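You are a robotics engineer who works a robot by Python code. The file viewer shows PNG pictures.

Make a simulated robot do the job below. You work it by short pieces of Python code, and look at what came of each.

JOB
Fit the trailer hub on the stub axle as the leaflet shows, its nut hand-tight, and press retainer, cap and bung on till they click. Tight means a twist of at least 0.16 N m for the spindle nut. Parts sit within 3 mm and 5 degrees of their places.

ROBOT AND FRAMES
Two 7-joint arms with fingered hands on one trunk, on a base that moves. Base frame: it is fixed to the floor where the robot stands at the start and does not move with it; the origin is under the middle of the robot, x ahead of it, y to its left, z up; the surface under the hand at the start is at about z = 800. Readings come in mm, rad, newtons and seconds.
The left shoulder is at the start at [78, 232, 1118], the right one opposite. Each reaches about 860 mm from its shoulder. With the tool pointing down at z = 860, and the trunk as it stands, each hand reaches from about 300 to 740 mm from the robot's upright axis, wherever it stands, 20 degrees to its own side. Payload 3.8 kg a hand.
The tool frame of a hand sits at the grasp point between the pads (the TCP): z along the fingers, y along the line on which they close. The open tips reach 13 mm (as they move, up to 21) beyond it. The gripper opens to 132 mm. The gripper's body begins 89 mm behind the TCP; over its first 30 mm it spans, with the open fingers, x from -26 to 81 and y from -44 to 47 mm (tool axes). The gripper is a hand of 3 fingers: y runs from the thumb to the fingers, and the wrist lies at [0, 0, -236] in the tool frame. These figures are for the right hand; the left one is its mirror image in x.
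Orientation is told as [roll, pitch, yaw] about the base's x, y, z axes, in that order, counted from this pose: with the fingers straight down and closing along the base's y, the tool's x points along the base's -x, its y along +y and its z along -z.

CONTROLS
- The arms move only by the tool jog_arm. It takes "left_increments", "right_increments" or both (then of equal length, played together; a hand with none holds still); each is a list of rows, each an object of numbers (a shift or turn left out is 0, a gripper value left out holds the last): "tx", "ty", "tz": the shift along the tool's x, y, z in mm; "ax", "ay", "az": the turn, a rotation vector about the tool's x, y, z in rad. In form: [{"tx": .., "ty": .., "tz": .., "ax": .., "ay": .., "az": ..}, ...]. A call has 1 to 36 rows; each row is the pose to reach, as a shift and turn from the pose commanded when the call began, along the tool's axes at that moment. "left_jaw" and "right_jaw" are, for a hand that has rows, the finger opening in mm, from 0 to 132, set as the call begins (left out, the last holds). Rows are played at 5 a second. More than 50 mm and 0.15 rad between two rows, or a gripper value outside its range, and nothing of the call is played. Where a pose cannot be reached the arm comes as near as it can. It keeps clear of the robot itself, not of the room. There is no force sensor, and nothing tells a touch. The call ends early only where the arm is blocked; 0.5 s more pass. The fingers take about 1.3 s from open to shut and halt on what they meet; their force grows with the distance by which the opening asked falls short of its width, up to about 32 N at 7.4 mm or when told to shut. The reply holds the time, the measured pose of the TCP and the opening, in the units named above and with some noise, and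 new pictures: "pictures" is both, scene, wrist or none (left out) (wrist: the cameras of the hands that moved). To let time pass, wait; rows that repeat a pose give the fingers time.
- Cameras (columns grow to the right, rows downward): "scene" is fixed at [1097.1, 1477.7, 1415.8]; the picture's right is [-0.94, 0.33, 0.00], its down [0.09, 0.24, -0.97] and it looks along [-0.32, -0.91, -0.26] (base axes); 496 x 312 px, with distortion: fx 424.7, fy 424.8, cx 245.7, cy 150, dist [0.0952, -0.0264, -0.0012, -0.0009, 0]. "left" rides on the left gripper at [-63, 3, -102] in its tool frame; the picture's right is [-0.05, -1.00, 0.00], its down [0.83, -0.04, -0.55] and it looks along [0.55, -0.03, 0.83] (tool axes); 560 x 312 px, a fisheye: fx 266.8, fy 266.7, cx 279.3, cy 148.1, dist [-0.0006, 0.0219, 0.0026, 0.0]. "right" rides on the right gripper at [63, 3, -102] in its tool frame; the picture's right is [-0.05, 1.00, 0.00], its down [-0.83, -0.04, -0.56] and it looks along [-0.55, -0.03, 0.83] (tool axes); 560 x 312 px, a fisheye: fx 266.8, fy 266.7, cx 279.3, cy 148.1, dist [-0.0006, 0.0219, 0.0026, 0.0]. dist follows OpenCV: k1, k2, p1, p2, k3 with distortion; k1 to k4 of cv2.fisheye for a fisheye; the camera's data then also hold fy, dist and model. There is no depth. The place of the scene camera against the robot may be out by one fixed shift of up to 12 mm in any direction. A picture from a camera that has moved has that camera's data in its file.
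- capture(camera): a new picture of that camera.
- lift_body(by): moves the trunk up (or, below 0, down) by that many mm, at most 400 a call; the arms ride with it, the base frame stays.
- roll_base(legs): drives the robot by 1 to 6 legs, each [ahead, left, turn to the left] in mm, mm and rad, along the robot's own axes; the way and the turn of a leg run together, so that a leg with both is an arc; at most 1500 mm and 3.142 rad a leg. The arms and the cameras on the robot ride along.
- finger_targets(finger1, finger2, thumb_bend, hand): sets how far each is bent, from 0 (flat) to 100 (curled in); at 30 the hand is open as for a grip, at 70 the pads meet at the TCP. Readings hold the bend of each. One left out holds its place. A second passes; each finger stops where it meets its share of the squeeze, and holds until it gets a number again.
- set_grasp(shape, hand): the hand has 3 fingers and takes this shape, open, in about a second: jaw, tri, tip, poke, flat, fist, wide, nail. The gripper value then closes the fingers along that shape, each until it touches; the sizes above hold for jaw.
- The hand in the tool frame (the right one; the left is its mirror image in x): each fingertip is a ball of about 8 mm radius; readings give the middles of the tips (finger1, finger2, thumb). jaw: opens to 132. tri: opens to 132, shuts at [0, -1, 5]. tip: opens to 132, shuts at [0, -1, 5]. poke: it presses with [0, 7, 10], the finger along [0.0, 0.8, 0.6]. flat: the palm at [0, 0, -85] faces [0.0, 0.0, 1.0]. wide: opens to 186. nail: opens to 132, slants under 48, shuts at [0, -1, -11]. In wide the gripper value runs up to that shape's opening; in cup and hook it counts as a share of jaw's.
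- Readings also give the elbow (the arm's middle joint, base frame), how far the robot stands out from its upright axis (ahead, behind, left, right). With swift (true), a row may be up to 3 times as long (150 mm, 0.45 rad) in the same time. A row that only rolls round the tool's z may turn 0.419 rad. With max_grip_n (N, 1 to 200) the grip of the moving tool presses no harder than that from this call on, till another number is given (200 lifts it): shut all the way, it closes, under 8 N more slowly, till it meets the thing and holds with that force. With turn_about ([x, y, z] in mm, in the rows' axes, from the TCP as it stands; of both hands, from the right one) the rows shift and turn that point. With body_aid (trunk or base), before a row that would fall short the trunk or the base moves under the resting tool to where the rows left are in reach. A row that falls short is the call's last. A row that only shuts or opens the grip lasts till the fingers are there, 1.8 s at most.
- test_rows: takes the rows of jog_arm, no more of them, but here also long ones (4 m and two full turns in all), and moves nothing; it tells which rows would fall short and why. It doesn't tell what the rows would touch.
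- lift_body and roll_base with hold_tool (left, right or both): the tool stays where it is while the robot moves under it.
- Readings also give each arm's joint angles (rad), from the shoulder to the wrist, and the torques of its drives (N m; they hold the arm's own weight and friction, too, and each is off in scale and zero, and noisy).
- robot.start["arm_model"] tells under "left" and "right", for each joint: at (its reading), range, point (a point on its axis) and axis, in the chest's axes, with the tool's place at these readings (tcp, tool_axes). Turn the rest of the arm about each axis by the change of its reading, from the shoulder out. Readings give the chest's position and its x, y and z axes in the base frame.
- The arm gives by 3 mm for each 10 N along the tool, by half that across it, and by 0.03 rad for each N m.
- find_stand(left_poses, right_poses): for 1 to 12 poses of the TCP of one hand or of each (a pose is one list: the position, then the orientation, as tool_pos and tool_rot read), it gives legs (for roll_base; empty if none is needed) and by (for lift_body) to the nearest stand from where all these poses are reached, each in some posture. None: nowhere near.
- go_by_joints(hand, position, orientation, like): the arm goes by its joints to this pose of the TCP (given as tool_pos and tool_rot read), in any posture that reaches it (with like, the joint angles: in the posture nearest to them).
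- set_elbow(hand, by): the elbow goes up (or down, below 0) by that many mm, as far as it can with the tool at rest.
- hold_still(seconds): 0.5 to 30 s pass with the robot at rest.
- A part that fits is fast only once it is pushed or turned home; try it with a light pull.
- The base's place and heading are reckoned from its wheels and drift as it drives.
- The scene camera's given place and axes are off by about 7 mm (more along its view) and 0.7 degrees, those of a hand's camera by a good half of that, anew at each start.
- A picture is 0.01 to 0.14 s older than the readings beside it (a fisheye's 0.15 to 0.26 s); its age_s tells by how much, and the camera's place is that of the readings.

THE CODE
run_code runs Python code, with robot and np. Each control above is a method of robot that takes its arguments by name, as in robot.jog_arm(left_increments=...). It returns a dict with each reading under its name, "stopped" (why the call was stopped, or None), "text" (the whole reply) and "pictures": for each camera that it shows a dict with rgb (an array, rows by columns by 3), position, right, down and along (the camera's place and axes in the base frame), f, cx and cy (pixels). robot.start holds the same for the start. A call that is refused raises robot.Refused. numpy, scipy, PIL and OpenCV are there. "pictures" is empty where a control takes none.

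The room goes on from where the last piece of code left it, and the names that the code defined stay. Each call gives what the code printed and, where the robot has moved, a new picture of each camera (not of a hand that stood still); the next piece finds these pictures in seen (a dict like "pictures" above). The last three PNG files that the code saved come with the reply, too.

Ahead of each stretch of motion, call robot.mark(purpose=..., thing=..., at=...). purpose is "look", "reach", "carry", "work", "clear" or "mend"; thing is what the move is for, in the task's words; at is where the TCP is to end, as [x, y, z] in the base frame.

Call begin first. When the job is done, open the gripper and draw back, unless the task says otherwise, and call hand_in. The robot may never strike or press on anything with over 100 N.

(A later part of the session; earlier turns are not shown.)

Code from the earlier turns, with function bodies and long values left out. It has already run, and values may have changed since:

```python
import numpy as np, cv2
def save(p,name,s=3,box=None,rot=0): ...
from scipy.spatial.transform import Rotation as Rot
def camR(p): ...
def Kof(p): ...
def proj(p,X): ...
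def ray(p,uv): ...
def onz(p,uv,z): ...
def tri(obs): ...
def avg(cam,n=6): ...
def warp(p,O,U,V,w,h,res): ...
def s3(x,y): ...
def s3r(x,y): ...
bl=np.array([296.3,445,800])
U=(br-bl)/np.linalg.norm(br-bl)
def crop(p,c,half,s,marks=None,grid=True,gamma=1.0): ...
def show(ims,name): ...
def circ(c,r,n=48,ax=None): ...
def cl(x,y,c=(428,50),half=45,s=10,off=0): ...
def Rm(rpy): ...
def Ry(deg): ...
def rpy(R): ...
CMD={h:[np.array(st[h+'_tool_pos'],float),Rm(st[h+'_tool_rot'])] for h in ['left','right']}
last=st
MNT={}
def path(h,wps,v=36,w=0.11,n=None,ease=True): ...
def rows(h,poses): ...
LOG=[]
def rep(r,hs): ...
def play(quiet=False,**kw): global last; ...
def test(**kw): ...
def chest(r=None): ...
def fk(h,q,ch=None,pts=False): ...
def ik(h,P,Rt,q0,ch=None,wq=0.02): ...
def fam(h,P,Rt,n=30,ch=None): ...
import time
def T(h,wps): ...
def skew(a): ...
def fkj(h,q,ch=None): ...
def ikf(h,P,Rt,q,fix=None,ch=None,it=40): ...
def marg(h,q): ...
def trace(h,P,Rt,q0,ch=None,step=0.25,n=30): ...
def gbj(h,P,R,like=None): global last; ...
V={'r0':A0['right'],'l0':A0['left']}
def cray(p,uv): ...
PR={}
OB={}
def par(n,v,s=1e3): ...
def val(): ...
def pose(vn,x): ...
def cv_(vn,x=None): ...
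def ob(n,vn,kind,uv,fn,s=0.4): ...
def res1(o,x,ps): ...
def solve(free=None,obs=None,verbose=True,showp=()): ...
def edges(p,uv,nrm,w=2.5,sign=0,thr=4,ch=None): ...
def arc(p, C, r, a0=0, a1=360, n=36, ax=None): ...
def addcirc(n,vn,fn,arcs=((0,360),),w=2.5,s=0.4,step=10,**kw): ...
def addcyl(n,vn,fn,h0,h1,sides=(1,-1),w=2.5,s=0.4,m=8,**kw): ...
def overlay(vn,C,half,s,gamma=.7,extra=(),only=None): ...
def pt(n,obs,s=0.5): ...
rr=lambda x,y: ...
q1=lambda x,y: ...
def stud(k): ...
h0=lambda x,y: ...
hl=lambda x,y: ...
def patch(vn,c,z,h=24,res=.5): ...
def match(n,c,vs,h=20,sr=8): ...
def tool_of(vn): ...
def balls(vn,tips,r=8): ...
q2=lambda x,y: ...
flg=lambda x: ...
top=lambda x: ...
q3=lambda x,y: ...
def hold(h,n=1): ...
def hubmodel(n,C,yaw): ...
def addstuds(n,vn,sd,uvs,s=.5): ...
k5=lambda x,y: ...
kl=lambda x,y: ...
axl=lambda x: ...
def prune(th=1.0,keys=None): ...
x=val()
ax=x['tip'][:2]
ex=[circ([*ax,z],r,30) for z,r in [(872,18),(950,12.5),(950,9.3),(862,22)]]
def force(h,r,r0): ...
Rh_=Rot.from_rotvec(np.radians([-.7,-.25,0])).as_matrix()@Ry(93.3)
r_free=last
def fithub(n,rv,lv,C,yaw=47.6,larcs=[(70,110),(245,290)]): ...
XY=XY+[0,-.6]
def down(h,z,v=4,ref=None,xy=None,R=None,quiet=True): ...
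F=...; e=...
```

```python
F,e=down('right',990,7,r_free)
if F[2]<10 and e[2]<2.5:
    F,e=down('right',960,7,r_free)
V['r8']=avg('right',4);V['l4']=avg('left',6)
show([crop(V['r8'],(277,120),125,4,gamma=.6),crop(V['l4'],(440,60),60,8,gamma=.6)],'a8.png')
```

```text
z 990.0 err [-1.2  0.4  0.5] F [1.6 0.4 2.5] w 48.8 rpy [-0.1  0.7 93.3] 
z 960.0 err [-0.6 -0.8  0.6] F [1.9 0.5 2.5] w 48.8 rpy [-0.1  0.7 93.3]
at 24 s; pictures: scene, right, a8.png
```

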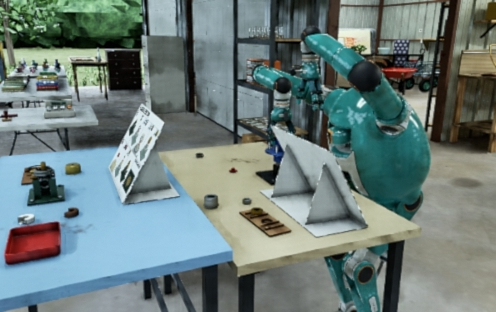

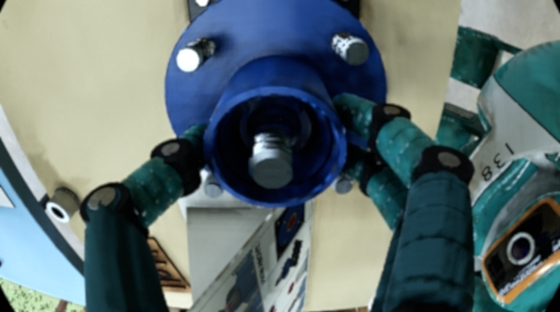

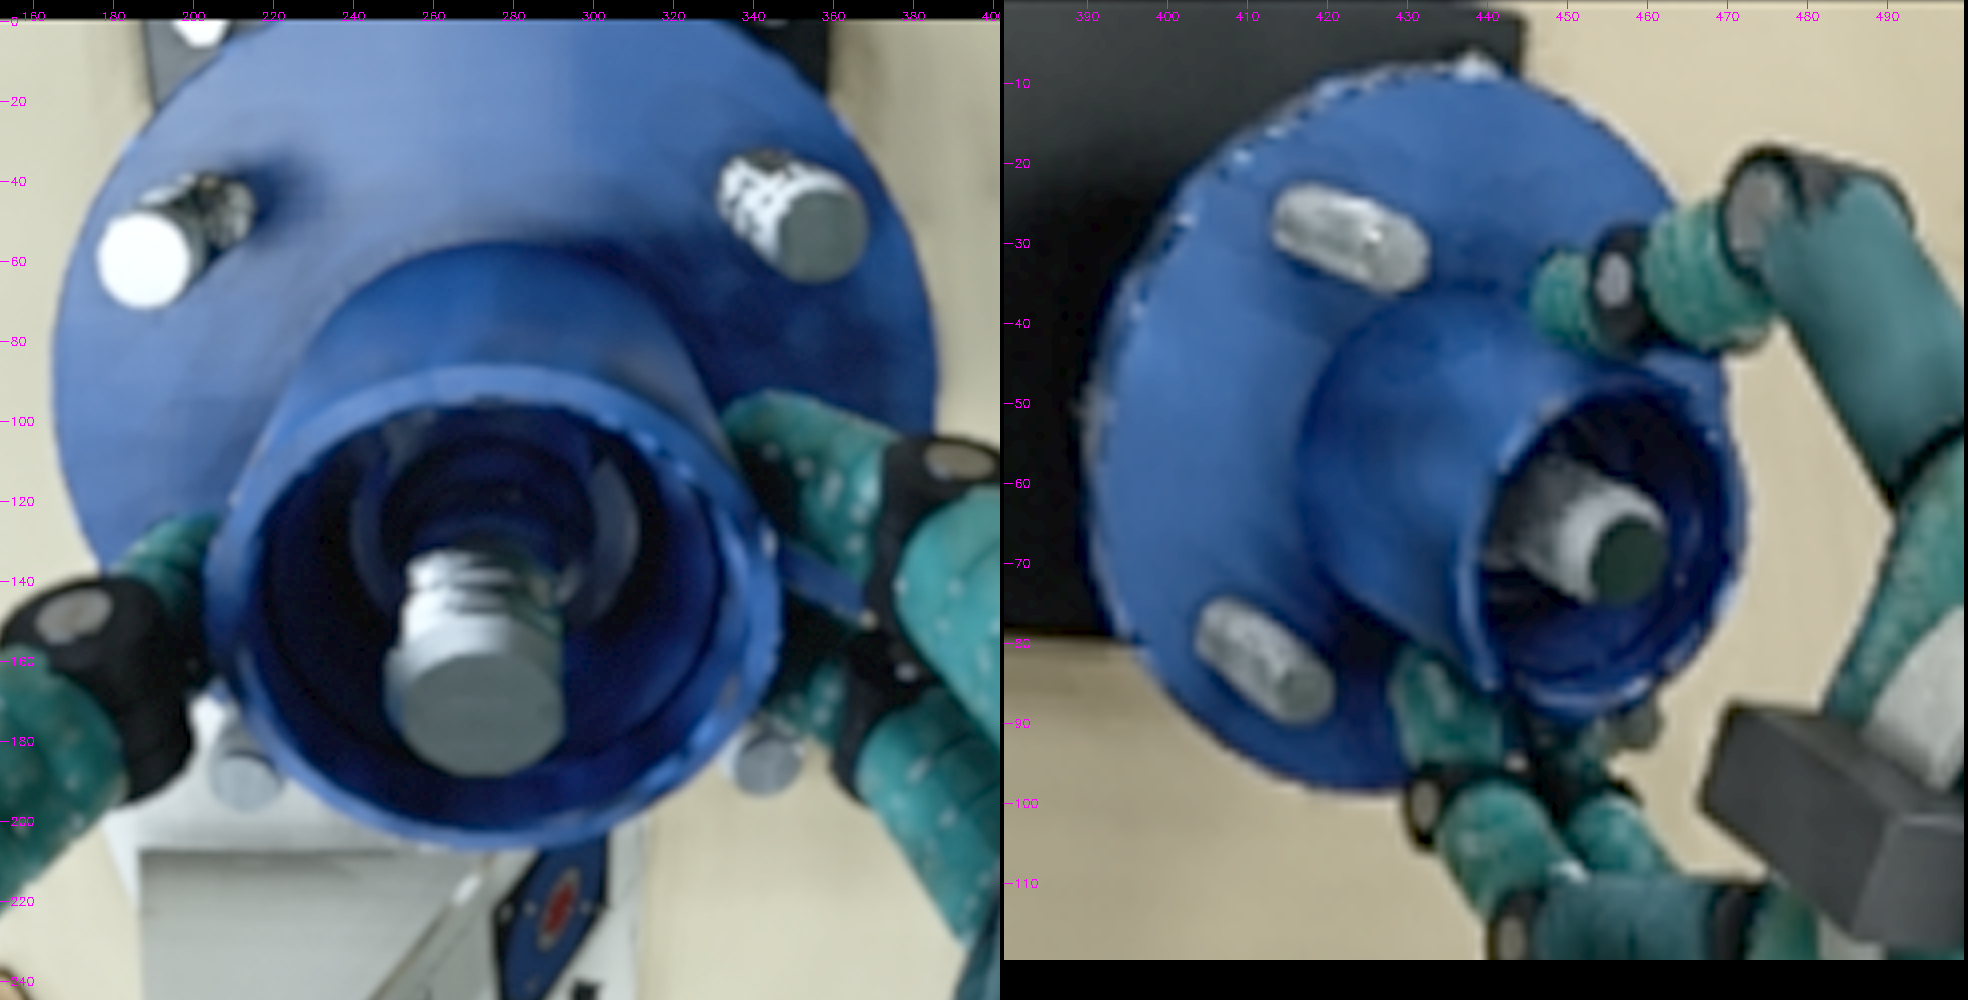

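```python
k8=lambda x,y: cl(x,y,(277,120),125,4)
tipf=lambda x:(x['tip'],x['rtip'])
ob('tipc','r8','circ',[k8(399,715),k8(420,752),k8(480,777),k8(535,762),k8(480,650),k8(425,667),k8(535,668)],tipf,.6)
ob('tip','l4','pt',cl(1627,558,(440,60),60,8,1004),lambda x:x['tip'],.4)
core=[k for k in PR if not k.startswith('h6') and k not in('v_r6','v_l3')];ck=[k for k in OB if not k.startswith('h6')]
solve(core,ck,False,['tip','rtip','he_r','he_l','zt'])
print(tool_of('r8')[0])
m8=fithub('h8','r8','l4',tool_of('r8')[0]+[.5,-1,17.3],larcs=[(70,110),(245,270)])
show([overlay('r8',(272,165),40,12,.6),overlay('l4',(440,60),60,8,.6)],'a9.png')
```

```text
tip [ 367.22 -104.5   986.53] +- [0.48 0.61 1.62]
rtip [7.43] +- [0.11]
he_r [ 0.47  0.46 -0.05 -9.48  6.86  5.59] +- [0.51 1.   1.26 1.94 1.52 1.7 ]
he_l [-1.62 -2.08  1.92  2.32  5.3   2.97] +- [1.19 1.11 1.41 2.12 2.16 2.15]
zt [804.75] +- [1.69]
[ 366.13 -105.22  959.7 ]
rms {'h8f@r8': 0.39, 'h8t@r8': 0.18, 'h8f@l4': 0.48, 'h8t@l4': 0.35}
h8 [ 366.15 -109.69  976.4 ] +- [0.44 0.25 0.11]
h8t [ 0.08 -0.01] +- [0.01 0.01]
h8y [47.6] +- [1.]
bottom [ 366.74 -101.74  880.73] tilt [ 4.75 -0.35] tip [ 367.22 -104.5   986.53]
at 24 s; pictures: a9.png
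```

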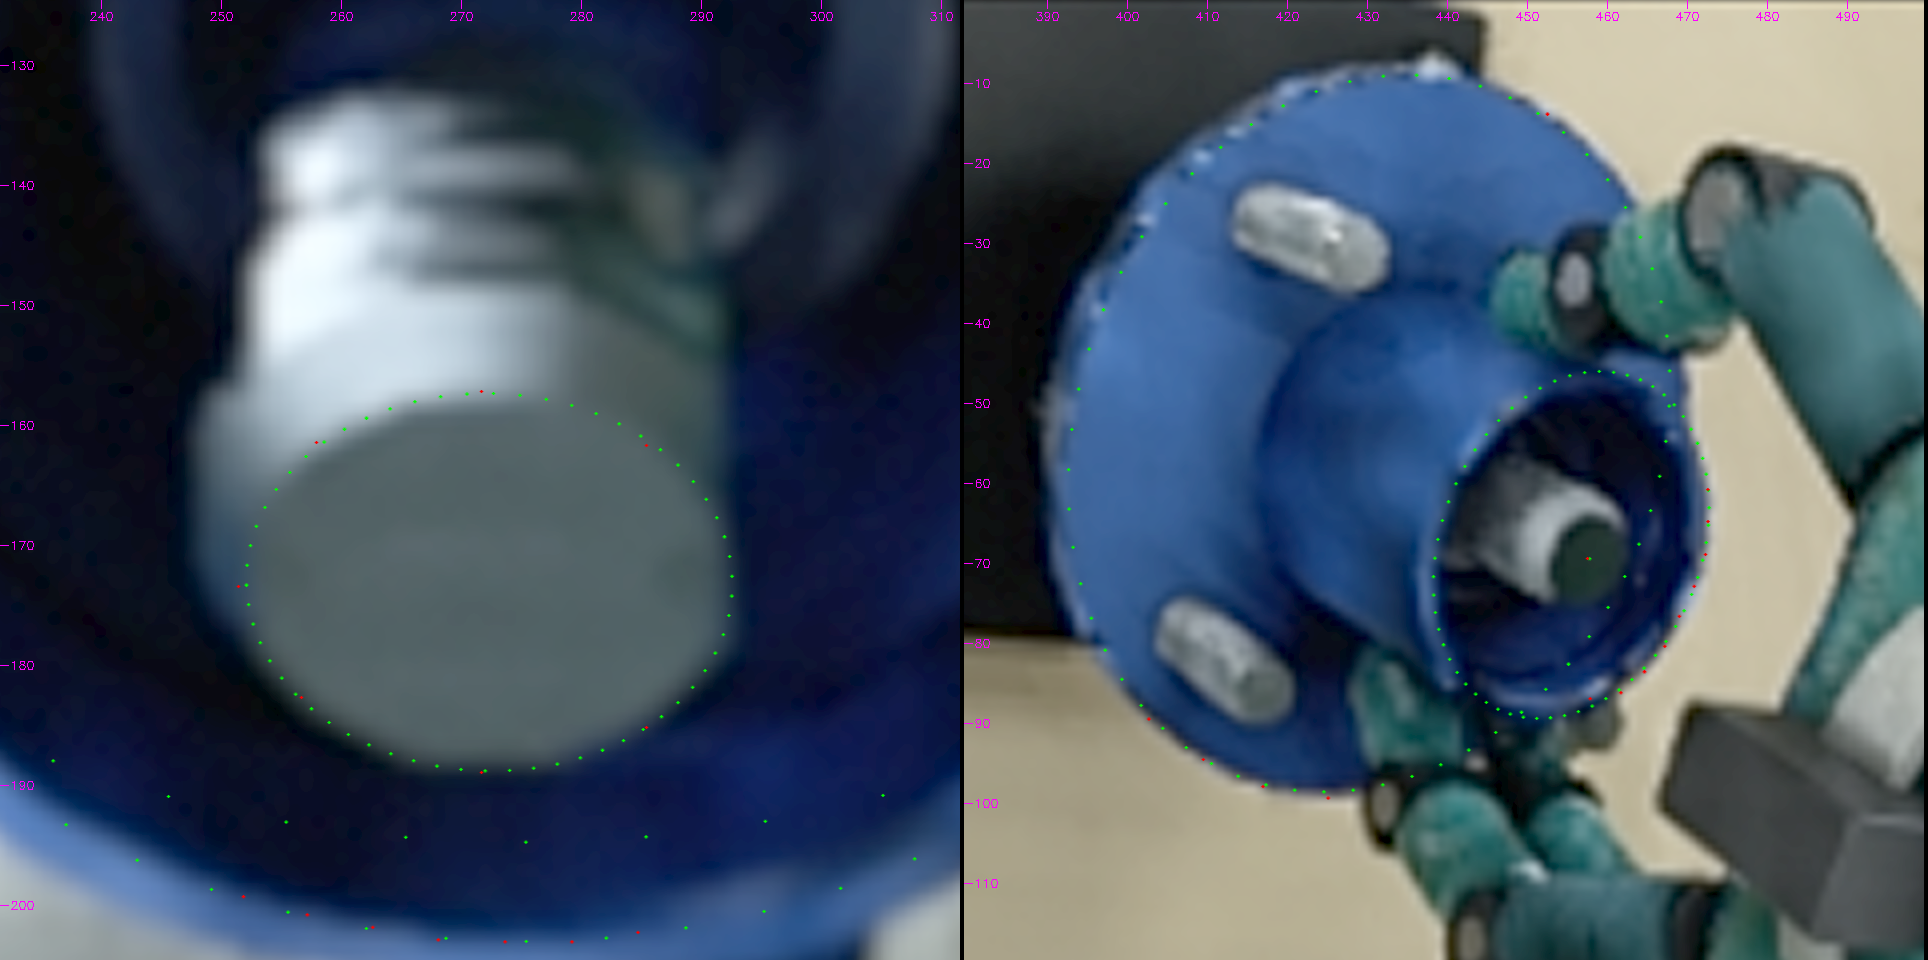

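```python
for k in [k for k in OB if k.startswith(('h6','h8'))]: del OB[k]
for k in ['h6','h6t','h6y','h8','h8t','h8y','v_r6','v_l3']: PR.pop(k,None)
XY=XY+[1.0,1.8];r_free=last
for z in [954,950,946,942,938,934]:
    F,e=down('right',z,3,r_free,XY)
    if F[2]>8 or e[2]>2.8: break
V['r9']=avg('right',4);V['l5']=avg('left',6)
print(tool_of('r9')[0])
show([crop(V['r9'],(277,120),125,4,gamma=.6),crop(V['l5'],(440,60),60,8,gamma=.6)],'a10.png')
```

```text
z 954.0 err [-1.   0.3  0.1] F [-1.1 -1.1 -0.2] w 48.8 rpy [ 0.1  0.7 93.3] 
z 950.0 err [ 0.4 -1.5 -0.3] F [-2.  -0.9 -0.3] w 48.8 rpy [ 0.2  0.9 93.3] 
z 946.0 err [-1.1  0.5  1.7] F [-1.5 -0.8  4.7] w 48.8 rpy [ 0.1  0.9 93.3] 
z 942.0 err [ 0.5 -0.8  4. ] F [-2.3  0.7 15.9] w 49.1 rpy [ 0.2  0.9 93.3] 
[ 365.4  -103.23  946.89]
at 27 s; pictures: scene, right, a10.png
```

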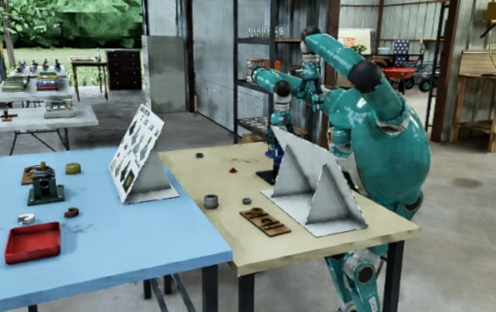

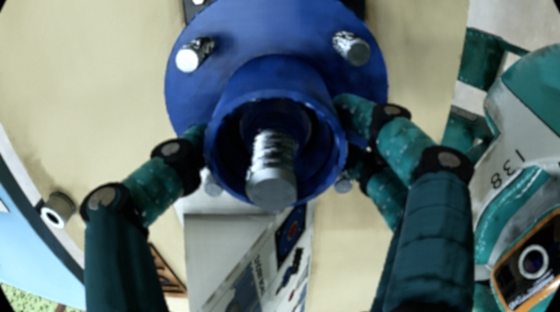

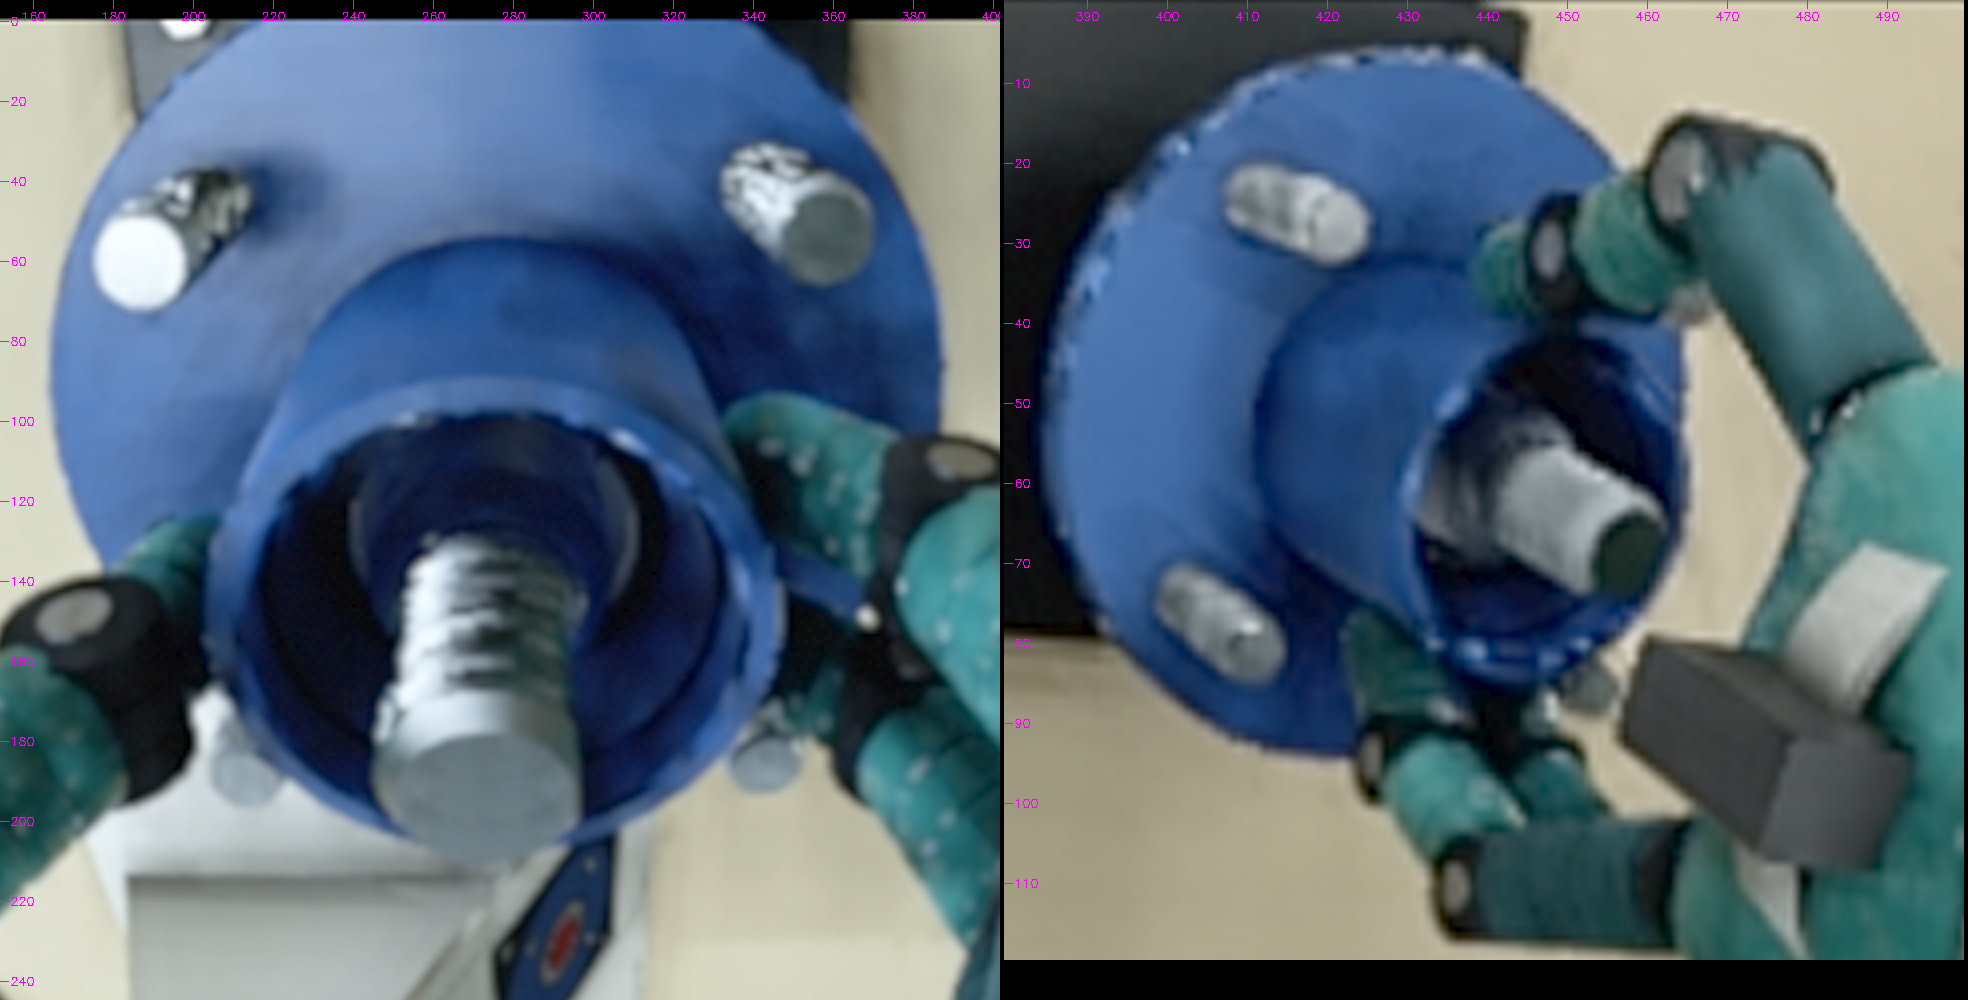

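```python
robot.mark(purpose='clear',thing='trailer hub',at=[366,-104,1030])
p=CMD['right'][0].copy();p[2]=947.5
play(right=[(p,CMD['right'][1])]*2,right_jaw=74,quiet=True);print(last['right_width'])
play(right=path('right',[([366.5,-104,1025],Ry(93))],v=26))
V['r10']=avg('right',6);V['l6']=avg('left',8)
for y in [0,30,-30,60]:
    print(y);T('right',[([450,-250,1030],Ry(60)),([620,-522.5,900],Ry(y)),([620,-522.5,820],Ry(y))])
show([crop(V['r10'],(277,100),90,6,gamma=.6),crop(V['l6'],(435,55),55,9,gamma=.6)],'a11.png')
```

```text
73.6
right pos [ 366.  -104.8 1026.7] err [-0.5 -0.8  1.7] rpy° [-0.11  0.29 93.28] w 73.6 bend [47.0, 48.0, 48.0]
   q [2.258, 1.143, -1.288, 2.152, -1.107, 1.593, 1.468] tq [12.59, 1.91, 5.32, -2.57, -0.01, 0.12, -0.04] elb [325.6, -398.8, 1240.5]
   t 30.0 stopped None chest [32.3, -0.1, 1102.2]
0
   every row is in reach
30
   every row is in reach
-30
   every row is in reach
60
   every row is in reach
at 30 s; pictures: scene, right
```

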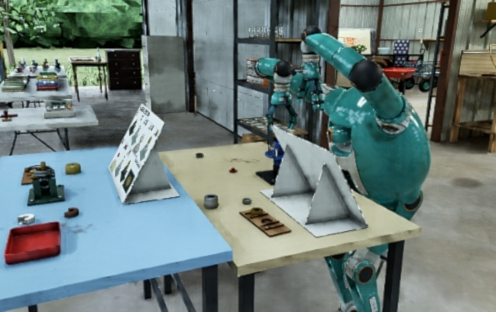

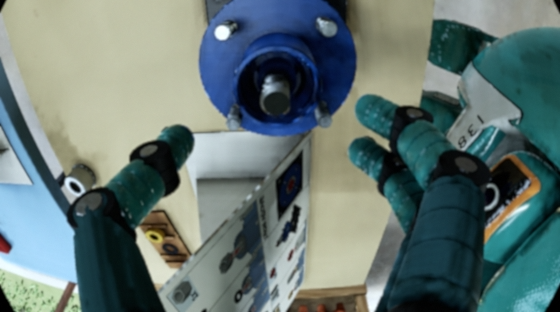

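View /workdir/runs/start0/a11.png

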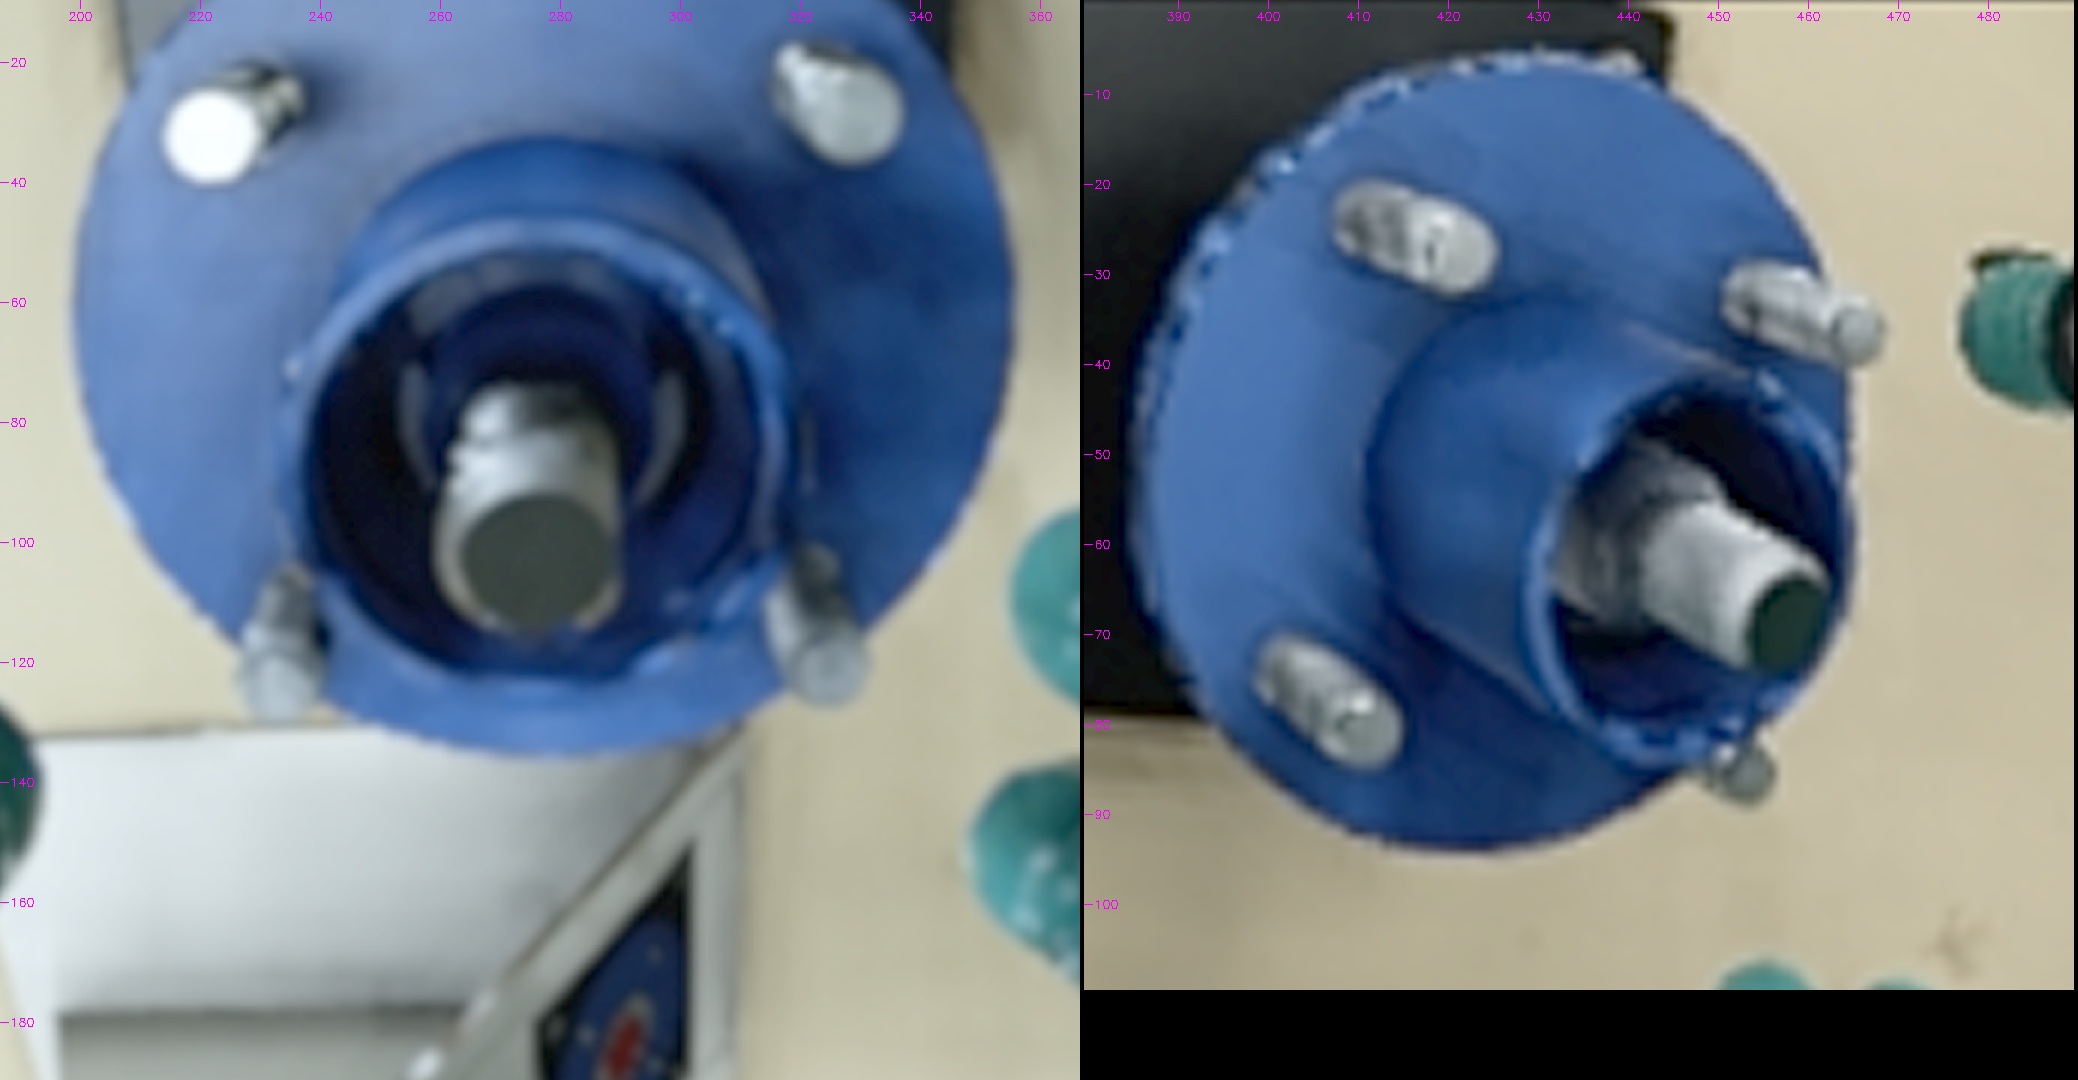

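```python
ka=lambda x,y: cl(x,y,(277,100),90,6);kb=lambda x,y: cl(x,y,(435,55),55,9,1084)
topS,flS,sdS,RhS=hubmodel('hs',[367,-104.5,964],47.6)
addstuds('hs','r10',sdS,[ka(211,137),ka(852,119),ka(277,682),ka(828,665)]);addstuds('hs','l6',sdS,[kb(1467,255),kb(1862,333),kb(1372,733),kb(1748,778)],.5)
ob('tip','l6','pt',kb(1788,625),lambda x:x['tip'],.3)
addcirc('tipc','r10',tipf,step=20,s=.3,w=3)
solve(verbose=False)
for it in range(2):
    addcirc('hsf','r10',flS,[(50,120),(160,200),(240,310)],s=.3,w=2);addcirc('hsf','l6',flS,[(70,120),(240,290)],s=.3,w=2);addcirc('tipc','r10',tipf,step=20,s=.3,w=2)
    prune(1.2);solve(verbose=False,showp=['hs','hst','hsy','tip','rtip','he_r','he_l','zt'] if it else [])
print(np.degrees(val()['hst']))
up=np.array([1,.05,0])*.5+np.array([0,0,.866]);O=bl+np.array([4,4,4])+up*340-U*10
show([np.vstack([warp(cv_(v),O,U,-up,460,350,0.6) for v in vs]) for vs in [['r5','r6'],['r10','r9']]],'b11.png')
show([crop(V['r5'],(172,218),28,12),crop(V['r10'],(163,238),28,12),crop(V['r5'],(95,163),28,12)],'c11.png')
time.sleep(.1)
```

```text
hs [ 366.31 -104.69  965.84] +- [0.53 0.55 1.68]
hst [ 0.01 -0.  ] +- [0.01 0.  ]
hsy [47.09] +- [0.25]
tip [ 366.8  -104.23  986.98] +- [0.45 0.51 1.59]
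rtip [7.31] +- [0.08]
he_r [ 0.54  0.28 -0.35 -9.16  7.02  4.52] +- [0.51 1.   1.25 1.87 1.46 1.6 ]
he_l [-1.88 -1.93  1.94  0.81  6.42  2.17] +- [1.07 1.1  1.39 1.95 2.07 2.07]
zt [804.7] +- [1.65]
[ 0.52 -0.26]
at 30 s; pictures: b11.png
```

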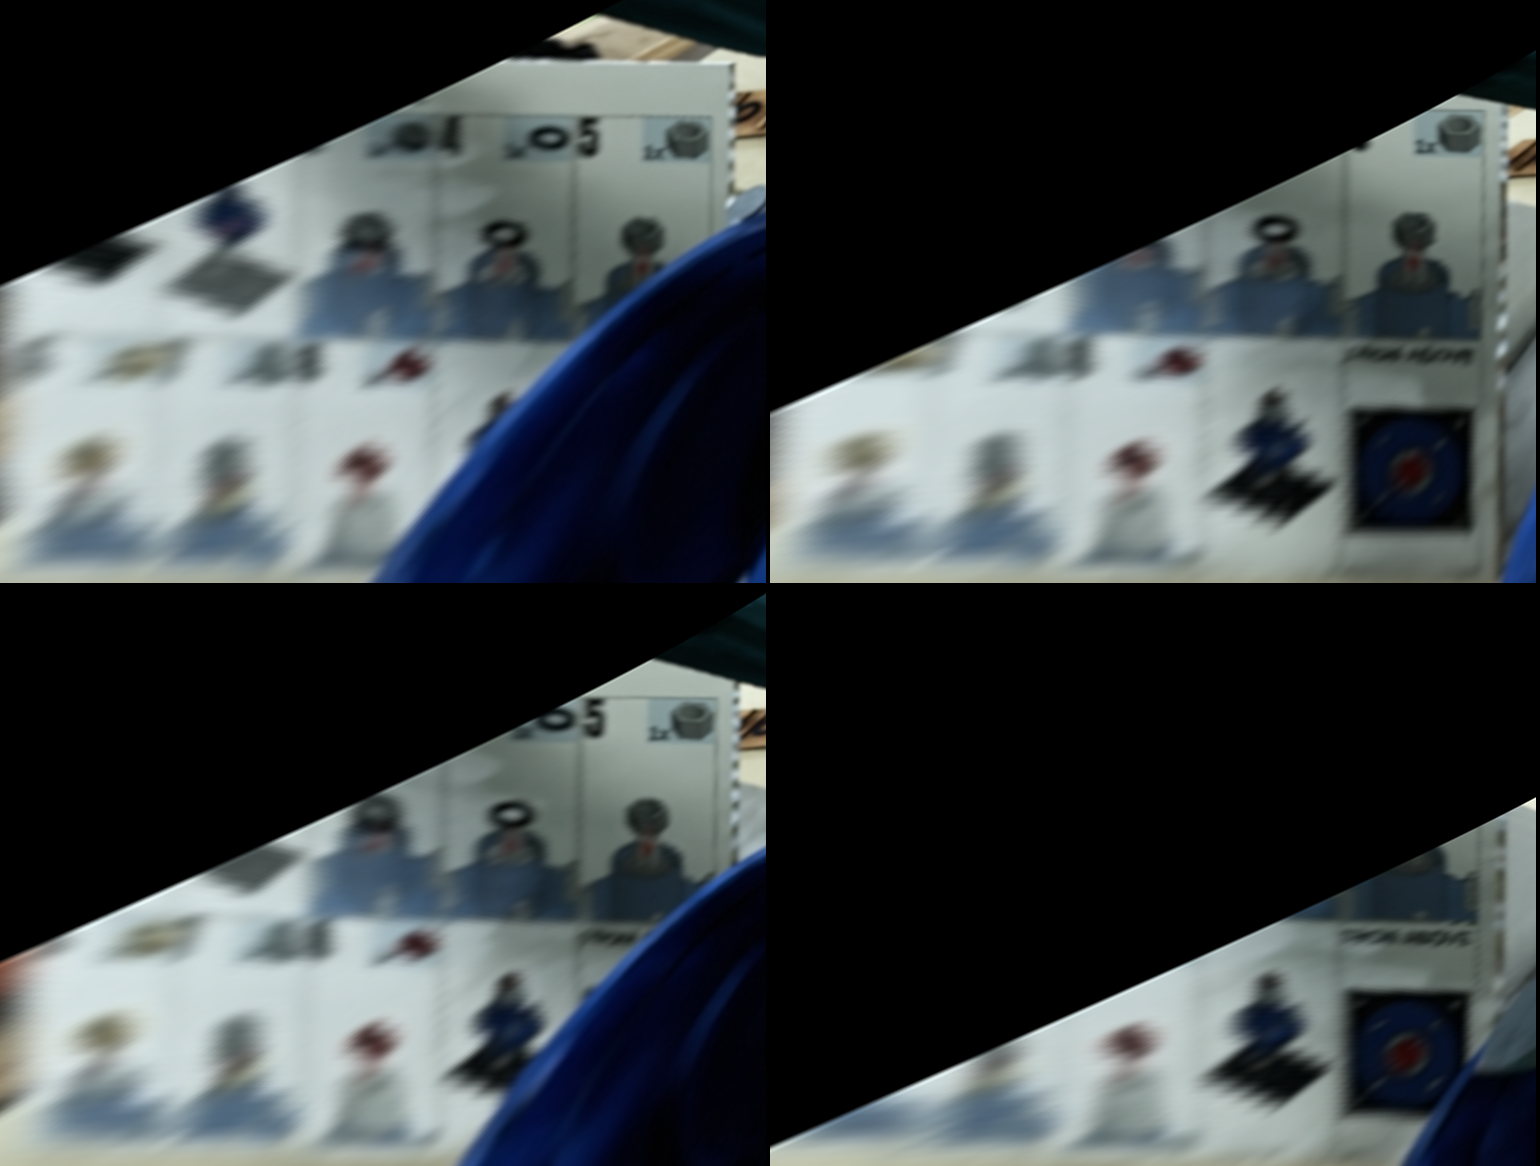

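View /workdir/runs/start0/c11.png

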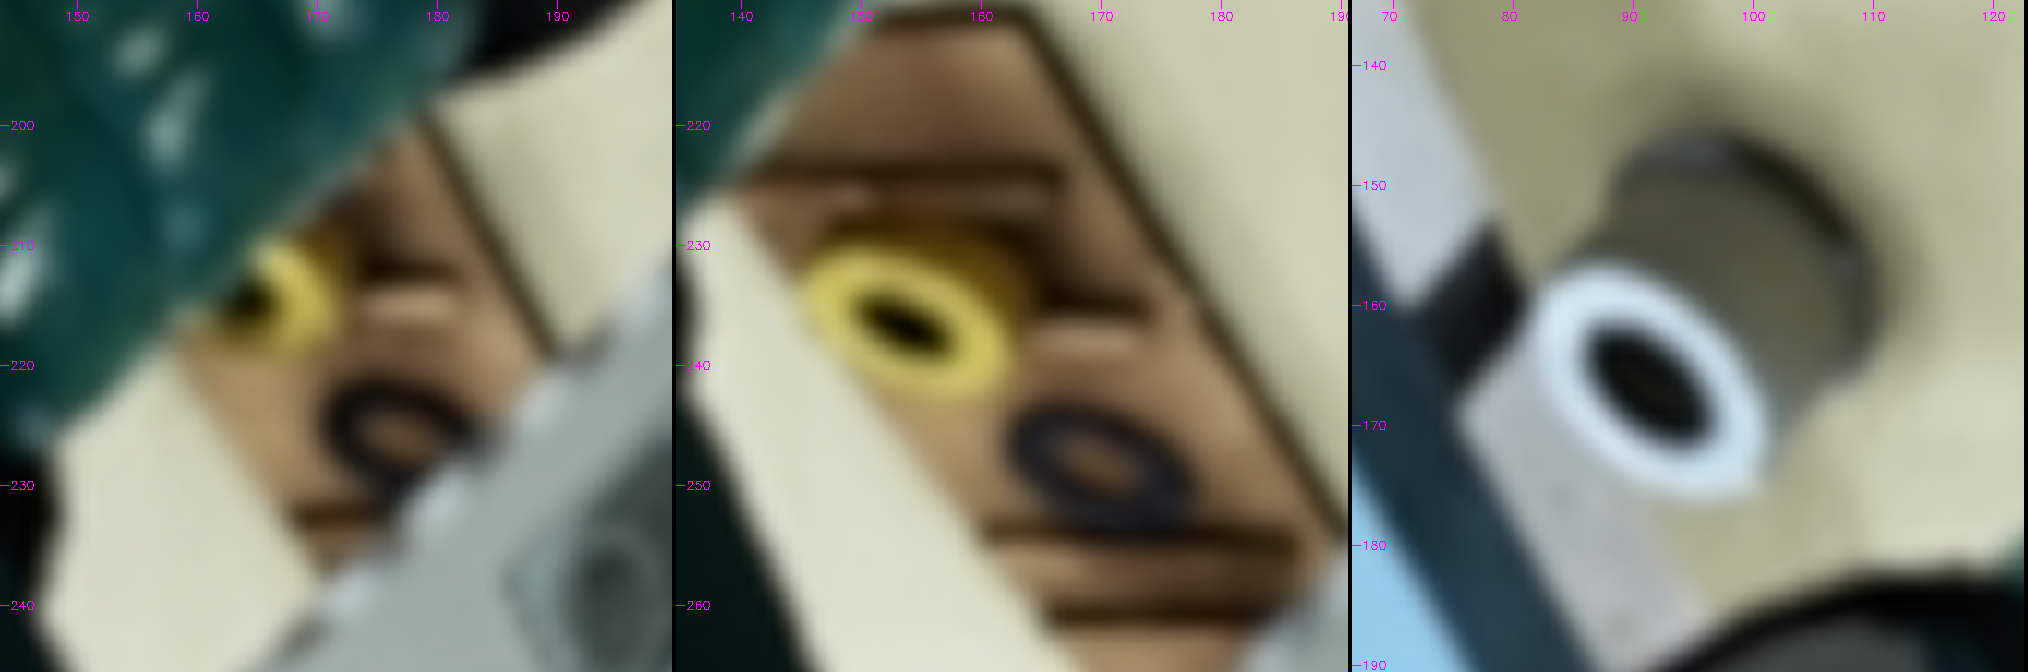

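```python
for r in LOG[:4]+LOG[-2:]: print(r['right_width'],r['right_fingertips'])
robot.mark(purpose='reach',thing='outer bearing',at=[620,-522.5,821])
pp=path('right',[([450,-250,1020],Ry(85)),([620,-522.5,875],Ry(70))],v=40)
test(right=pp)
play(right=pp,right_jaw=62);print(last['right_fingertips'])
V['r11']=avg('right',6)
show([overlay('r11',val()['brg0'],60,8,.7,[circ(val()['brg0'],20)])],'a12.png');time.sleep(1)
```

```text
131.9 [[12.1, 74.2, 5.5], [-11.9, 74.0, 5.2], [-0.5, -75.2, 3.9]]
82.3 [[12.1, 48.4, 5.5], [-12.1, 48.5, 6.9], [0.1, -50.8, 5.2]]
82.3 [[12.1, 48.4, 5.5], [-12.1, 48.5, 6.9], [0.1, -50.8, 5.2]]
49.5 [[11.8, 33.9, 5.9], [-12.5, 33.1, 4.0], [0.0, -32.6, 4.4]]
73.6 [[12.0, 44.7, 4.9], [-11.9, 43.7, 4.6], [-0.5, -45.9, 4.3]]
73.6 [[12.0, 44.7, 4.9], [-11.9, 43.7, 4.6], [-0.5, -45.9, 4.3]]
every row is in reach
right fingertips at the last pose, as now bent (base frame): [[573.0, -519.0, 870.0], [583.0, -496.0, 870.0], [663.0, -538.0, 871.0]]
right pos [ 620.1 -521.7  874.2] err [ 0.1  0.8 -0.8] rpy° [-0.11 -0.06 70.13] w 62.0 bend [51.0, 51.0, 51.0]
   q [1.785, 1.161, -1.442, 0.569, -1.353, 1.513, 0.148] tq [15.84, 7.6, 2.95, -0.93, -0.12, -0.03, 0.01] elb [333.2, -436.0, 1120.0]
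   t 33.9 stopped None chest [34.4, -0.6, 1100.7]
[[11.9, 39.2, 4.3], [-11.7, 39.4, 5.0], [0.2, -40.1, 4.1]]
at 34 s; pictures: scene, right, a12.png
```

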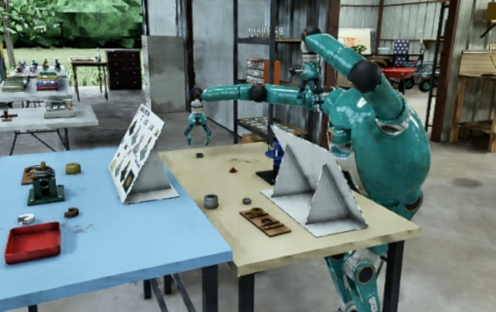

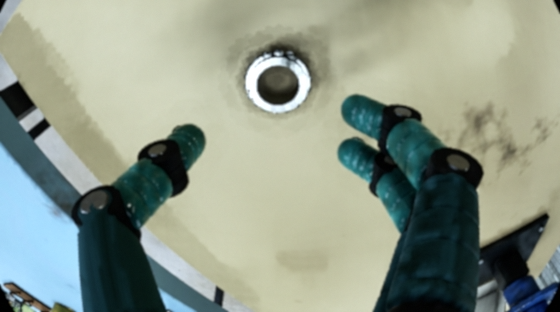

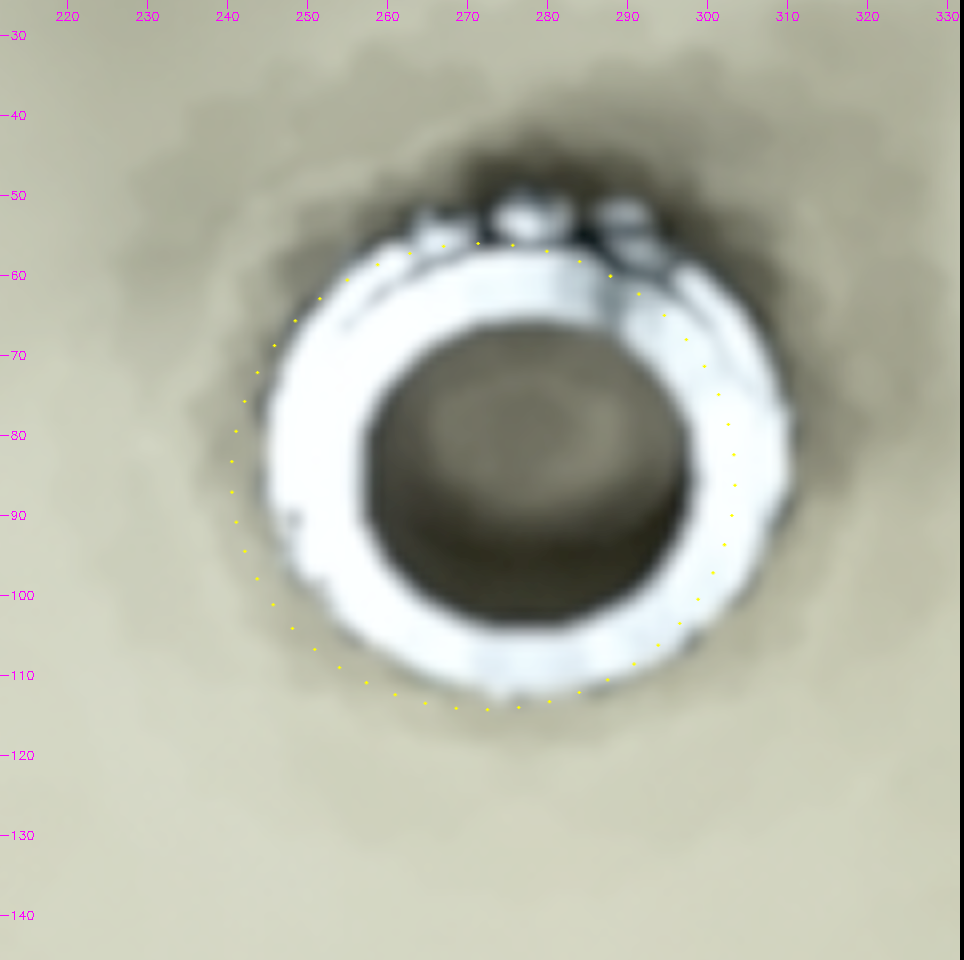

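```python
par('brg',[617,-522,818]);par('rbi',13.2)
bi=lambda x:(x['brg'],x['rbi'])
cb=np.round(proj(cv_('r11'),val()['brg0'])[0]);kc=lambda x,y: cl(x,y,cb,60,8)
ob('bi','r11','circ',[kc(360,470),kc(696,470),kc(528,321),kc(528,631)],bi,.5)
ob('bc','r1','pt',s3(533,666),lambda x:x['brg'],.5)
solve(['brg','rbi'],['bi@r11','bc@r1'],False,['brg','rbi'])
addcirc('bi','r11',bi,s=.3,w=3);addcirc('bi','r1',bi,s=.3,w=2,step=30);del OB['bc@r1']
for k in ['brg0@r1','brg0@r0']: del OB[k]
ob('bc','r0','pt',s3r(1189,463),lambda x:x['brg'],1.);del PR['brg0']
match('t2',np.array([460.,-428]),['r1','r11']);match('t1',np.array([415.,-372]),['r1','r11']);match('t4',np.array([690.,-315]),['r1','r11'],h=35)
solve(verbose=False,showp=['brg','rbi','zt','tip','he_r'])
B=val()['brg'];ex=[circ(B,19),circ(B-[0,0,4],21),circ([B[0],B[1],val()['zt']],16)]
show([overlay('r11',B,45,8,1.5,ex),overlay('r1',B,20,16,1,ex),overlay('r4',B,24,12,1,ex),overlay('r0',B,15,16,1,ex)],'a13.png');time.sleep(1)
```

```text
brg [ 616.66 -523.44  821.34] +- [0.3  0.45 1.14]
rbi [12.95] +- [0.19]
t2 r11 [-0.23  0.02] 0.98
t1 r11 [-0.55  0.58] 0.99
t4 r11 bad 0.5185193
brg [ 616.33 -524.62  823.06] +- [0.56 0.64 1.71]
rbi [12.87] +- [0.1]
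zt [805.37] +- [1.53]
tip [ 366.84 -104.61  987.06] +- [0.44 0.49 1.55]
he_r [  0.56  -0.2   -0.53 -10.87   6.47   3.69] +- [0.48 0.98 1.24 1.78 1.26 1.34]
at 34 s; pictures: none, as the robot has not moved
```

View /workdir/runs/start0/a13.png

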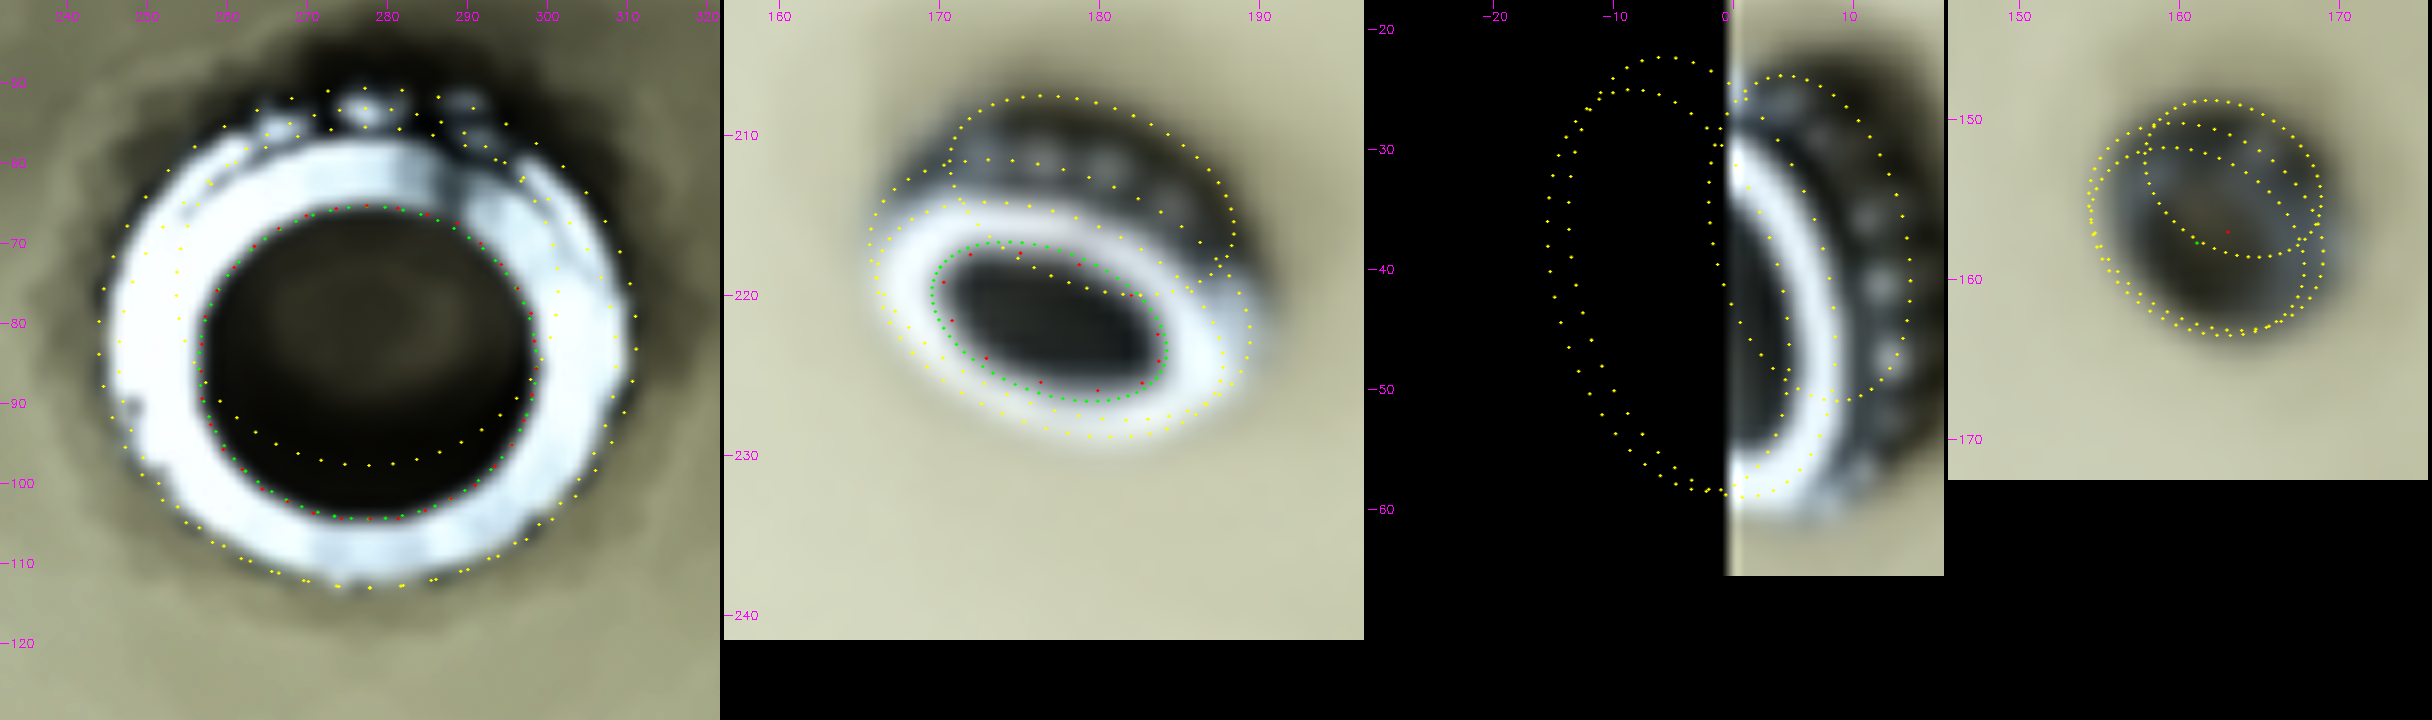

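```python
Rg=Ry(70);G=np.array([616.3,-524.5,821.5])-Rg[:,1]*1.0
r_free=last
F,e=down('right',G[2],14,r_free,G[:2])
play(right=hold('right'),right_jaw=0,max_grip_n=15);print(last['right_fingertips'])
V['r12']=avg('right',4)
robot.mark(purpose='carry',thing='outer bearing',at=[366.8,-104.5,978])
show([overlay('r12',B,80,7,1,ex)],'a14.png')
```

```text
z 821.5 err [1.36 0.94 1.  ] F [ 0.7 -0.4 -2.3] w 62.0 rpy [-0.1 -0.1 70.1] 
right pos [ 617.6 -525.5  824.2] err [ 0.36 -0.66  2.7 ] rpy° [-0.11 -0.06 70.13] w 30.0 bend [61.0, 61.0, 61.0]
   q [1.691, 1.127, -1.429, 0.552, -1.337, 1.428, 0.134] tq [14.84, 6.82, 2.44, -1.25, -0.06, 0.1, -0.07] elb [332.3, -434.3, 1095.8]
   t 37.2 stopped None chest [34.1, -0.3, 1100.8]
[[11.9, 22.8, 5.2], [-12.4, 22.7, 5.2], [-0.1, -22.4, 4.1]]
at 37 s; pictures: scene, right, a14.png
```

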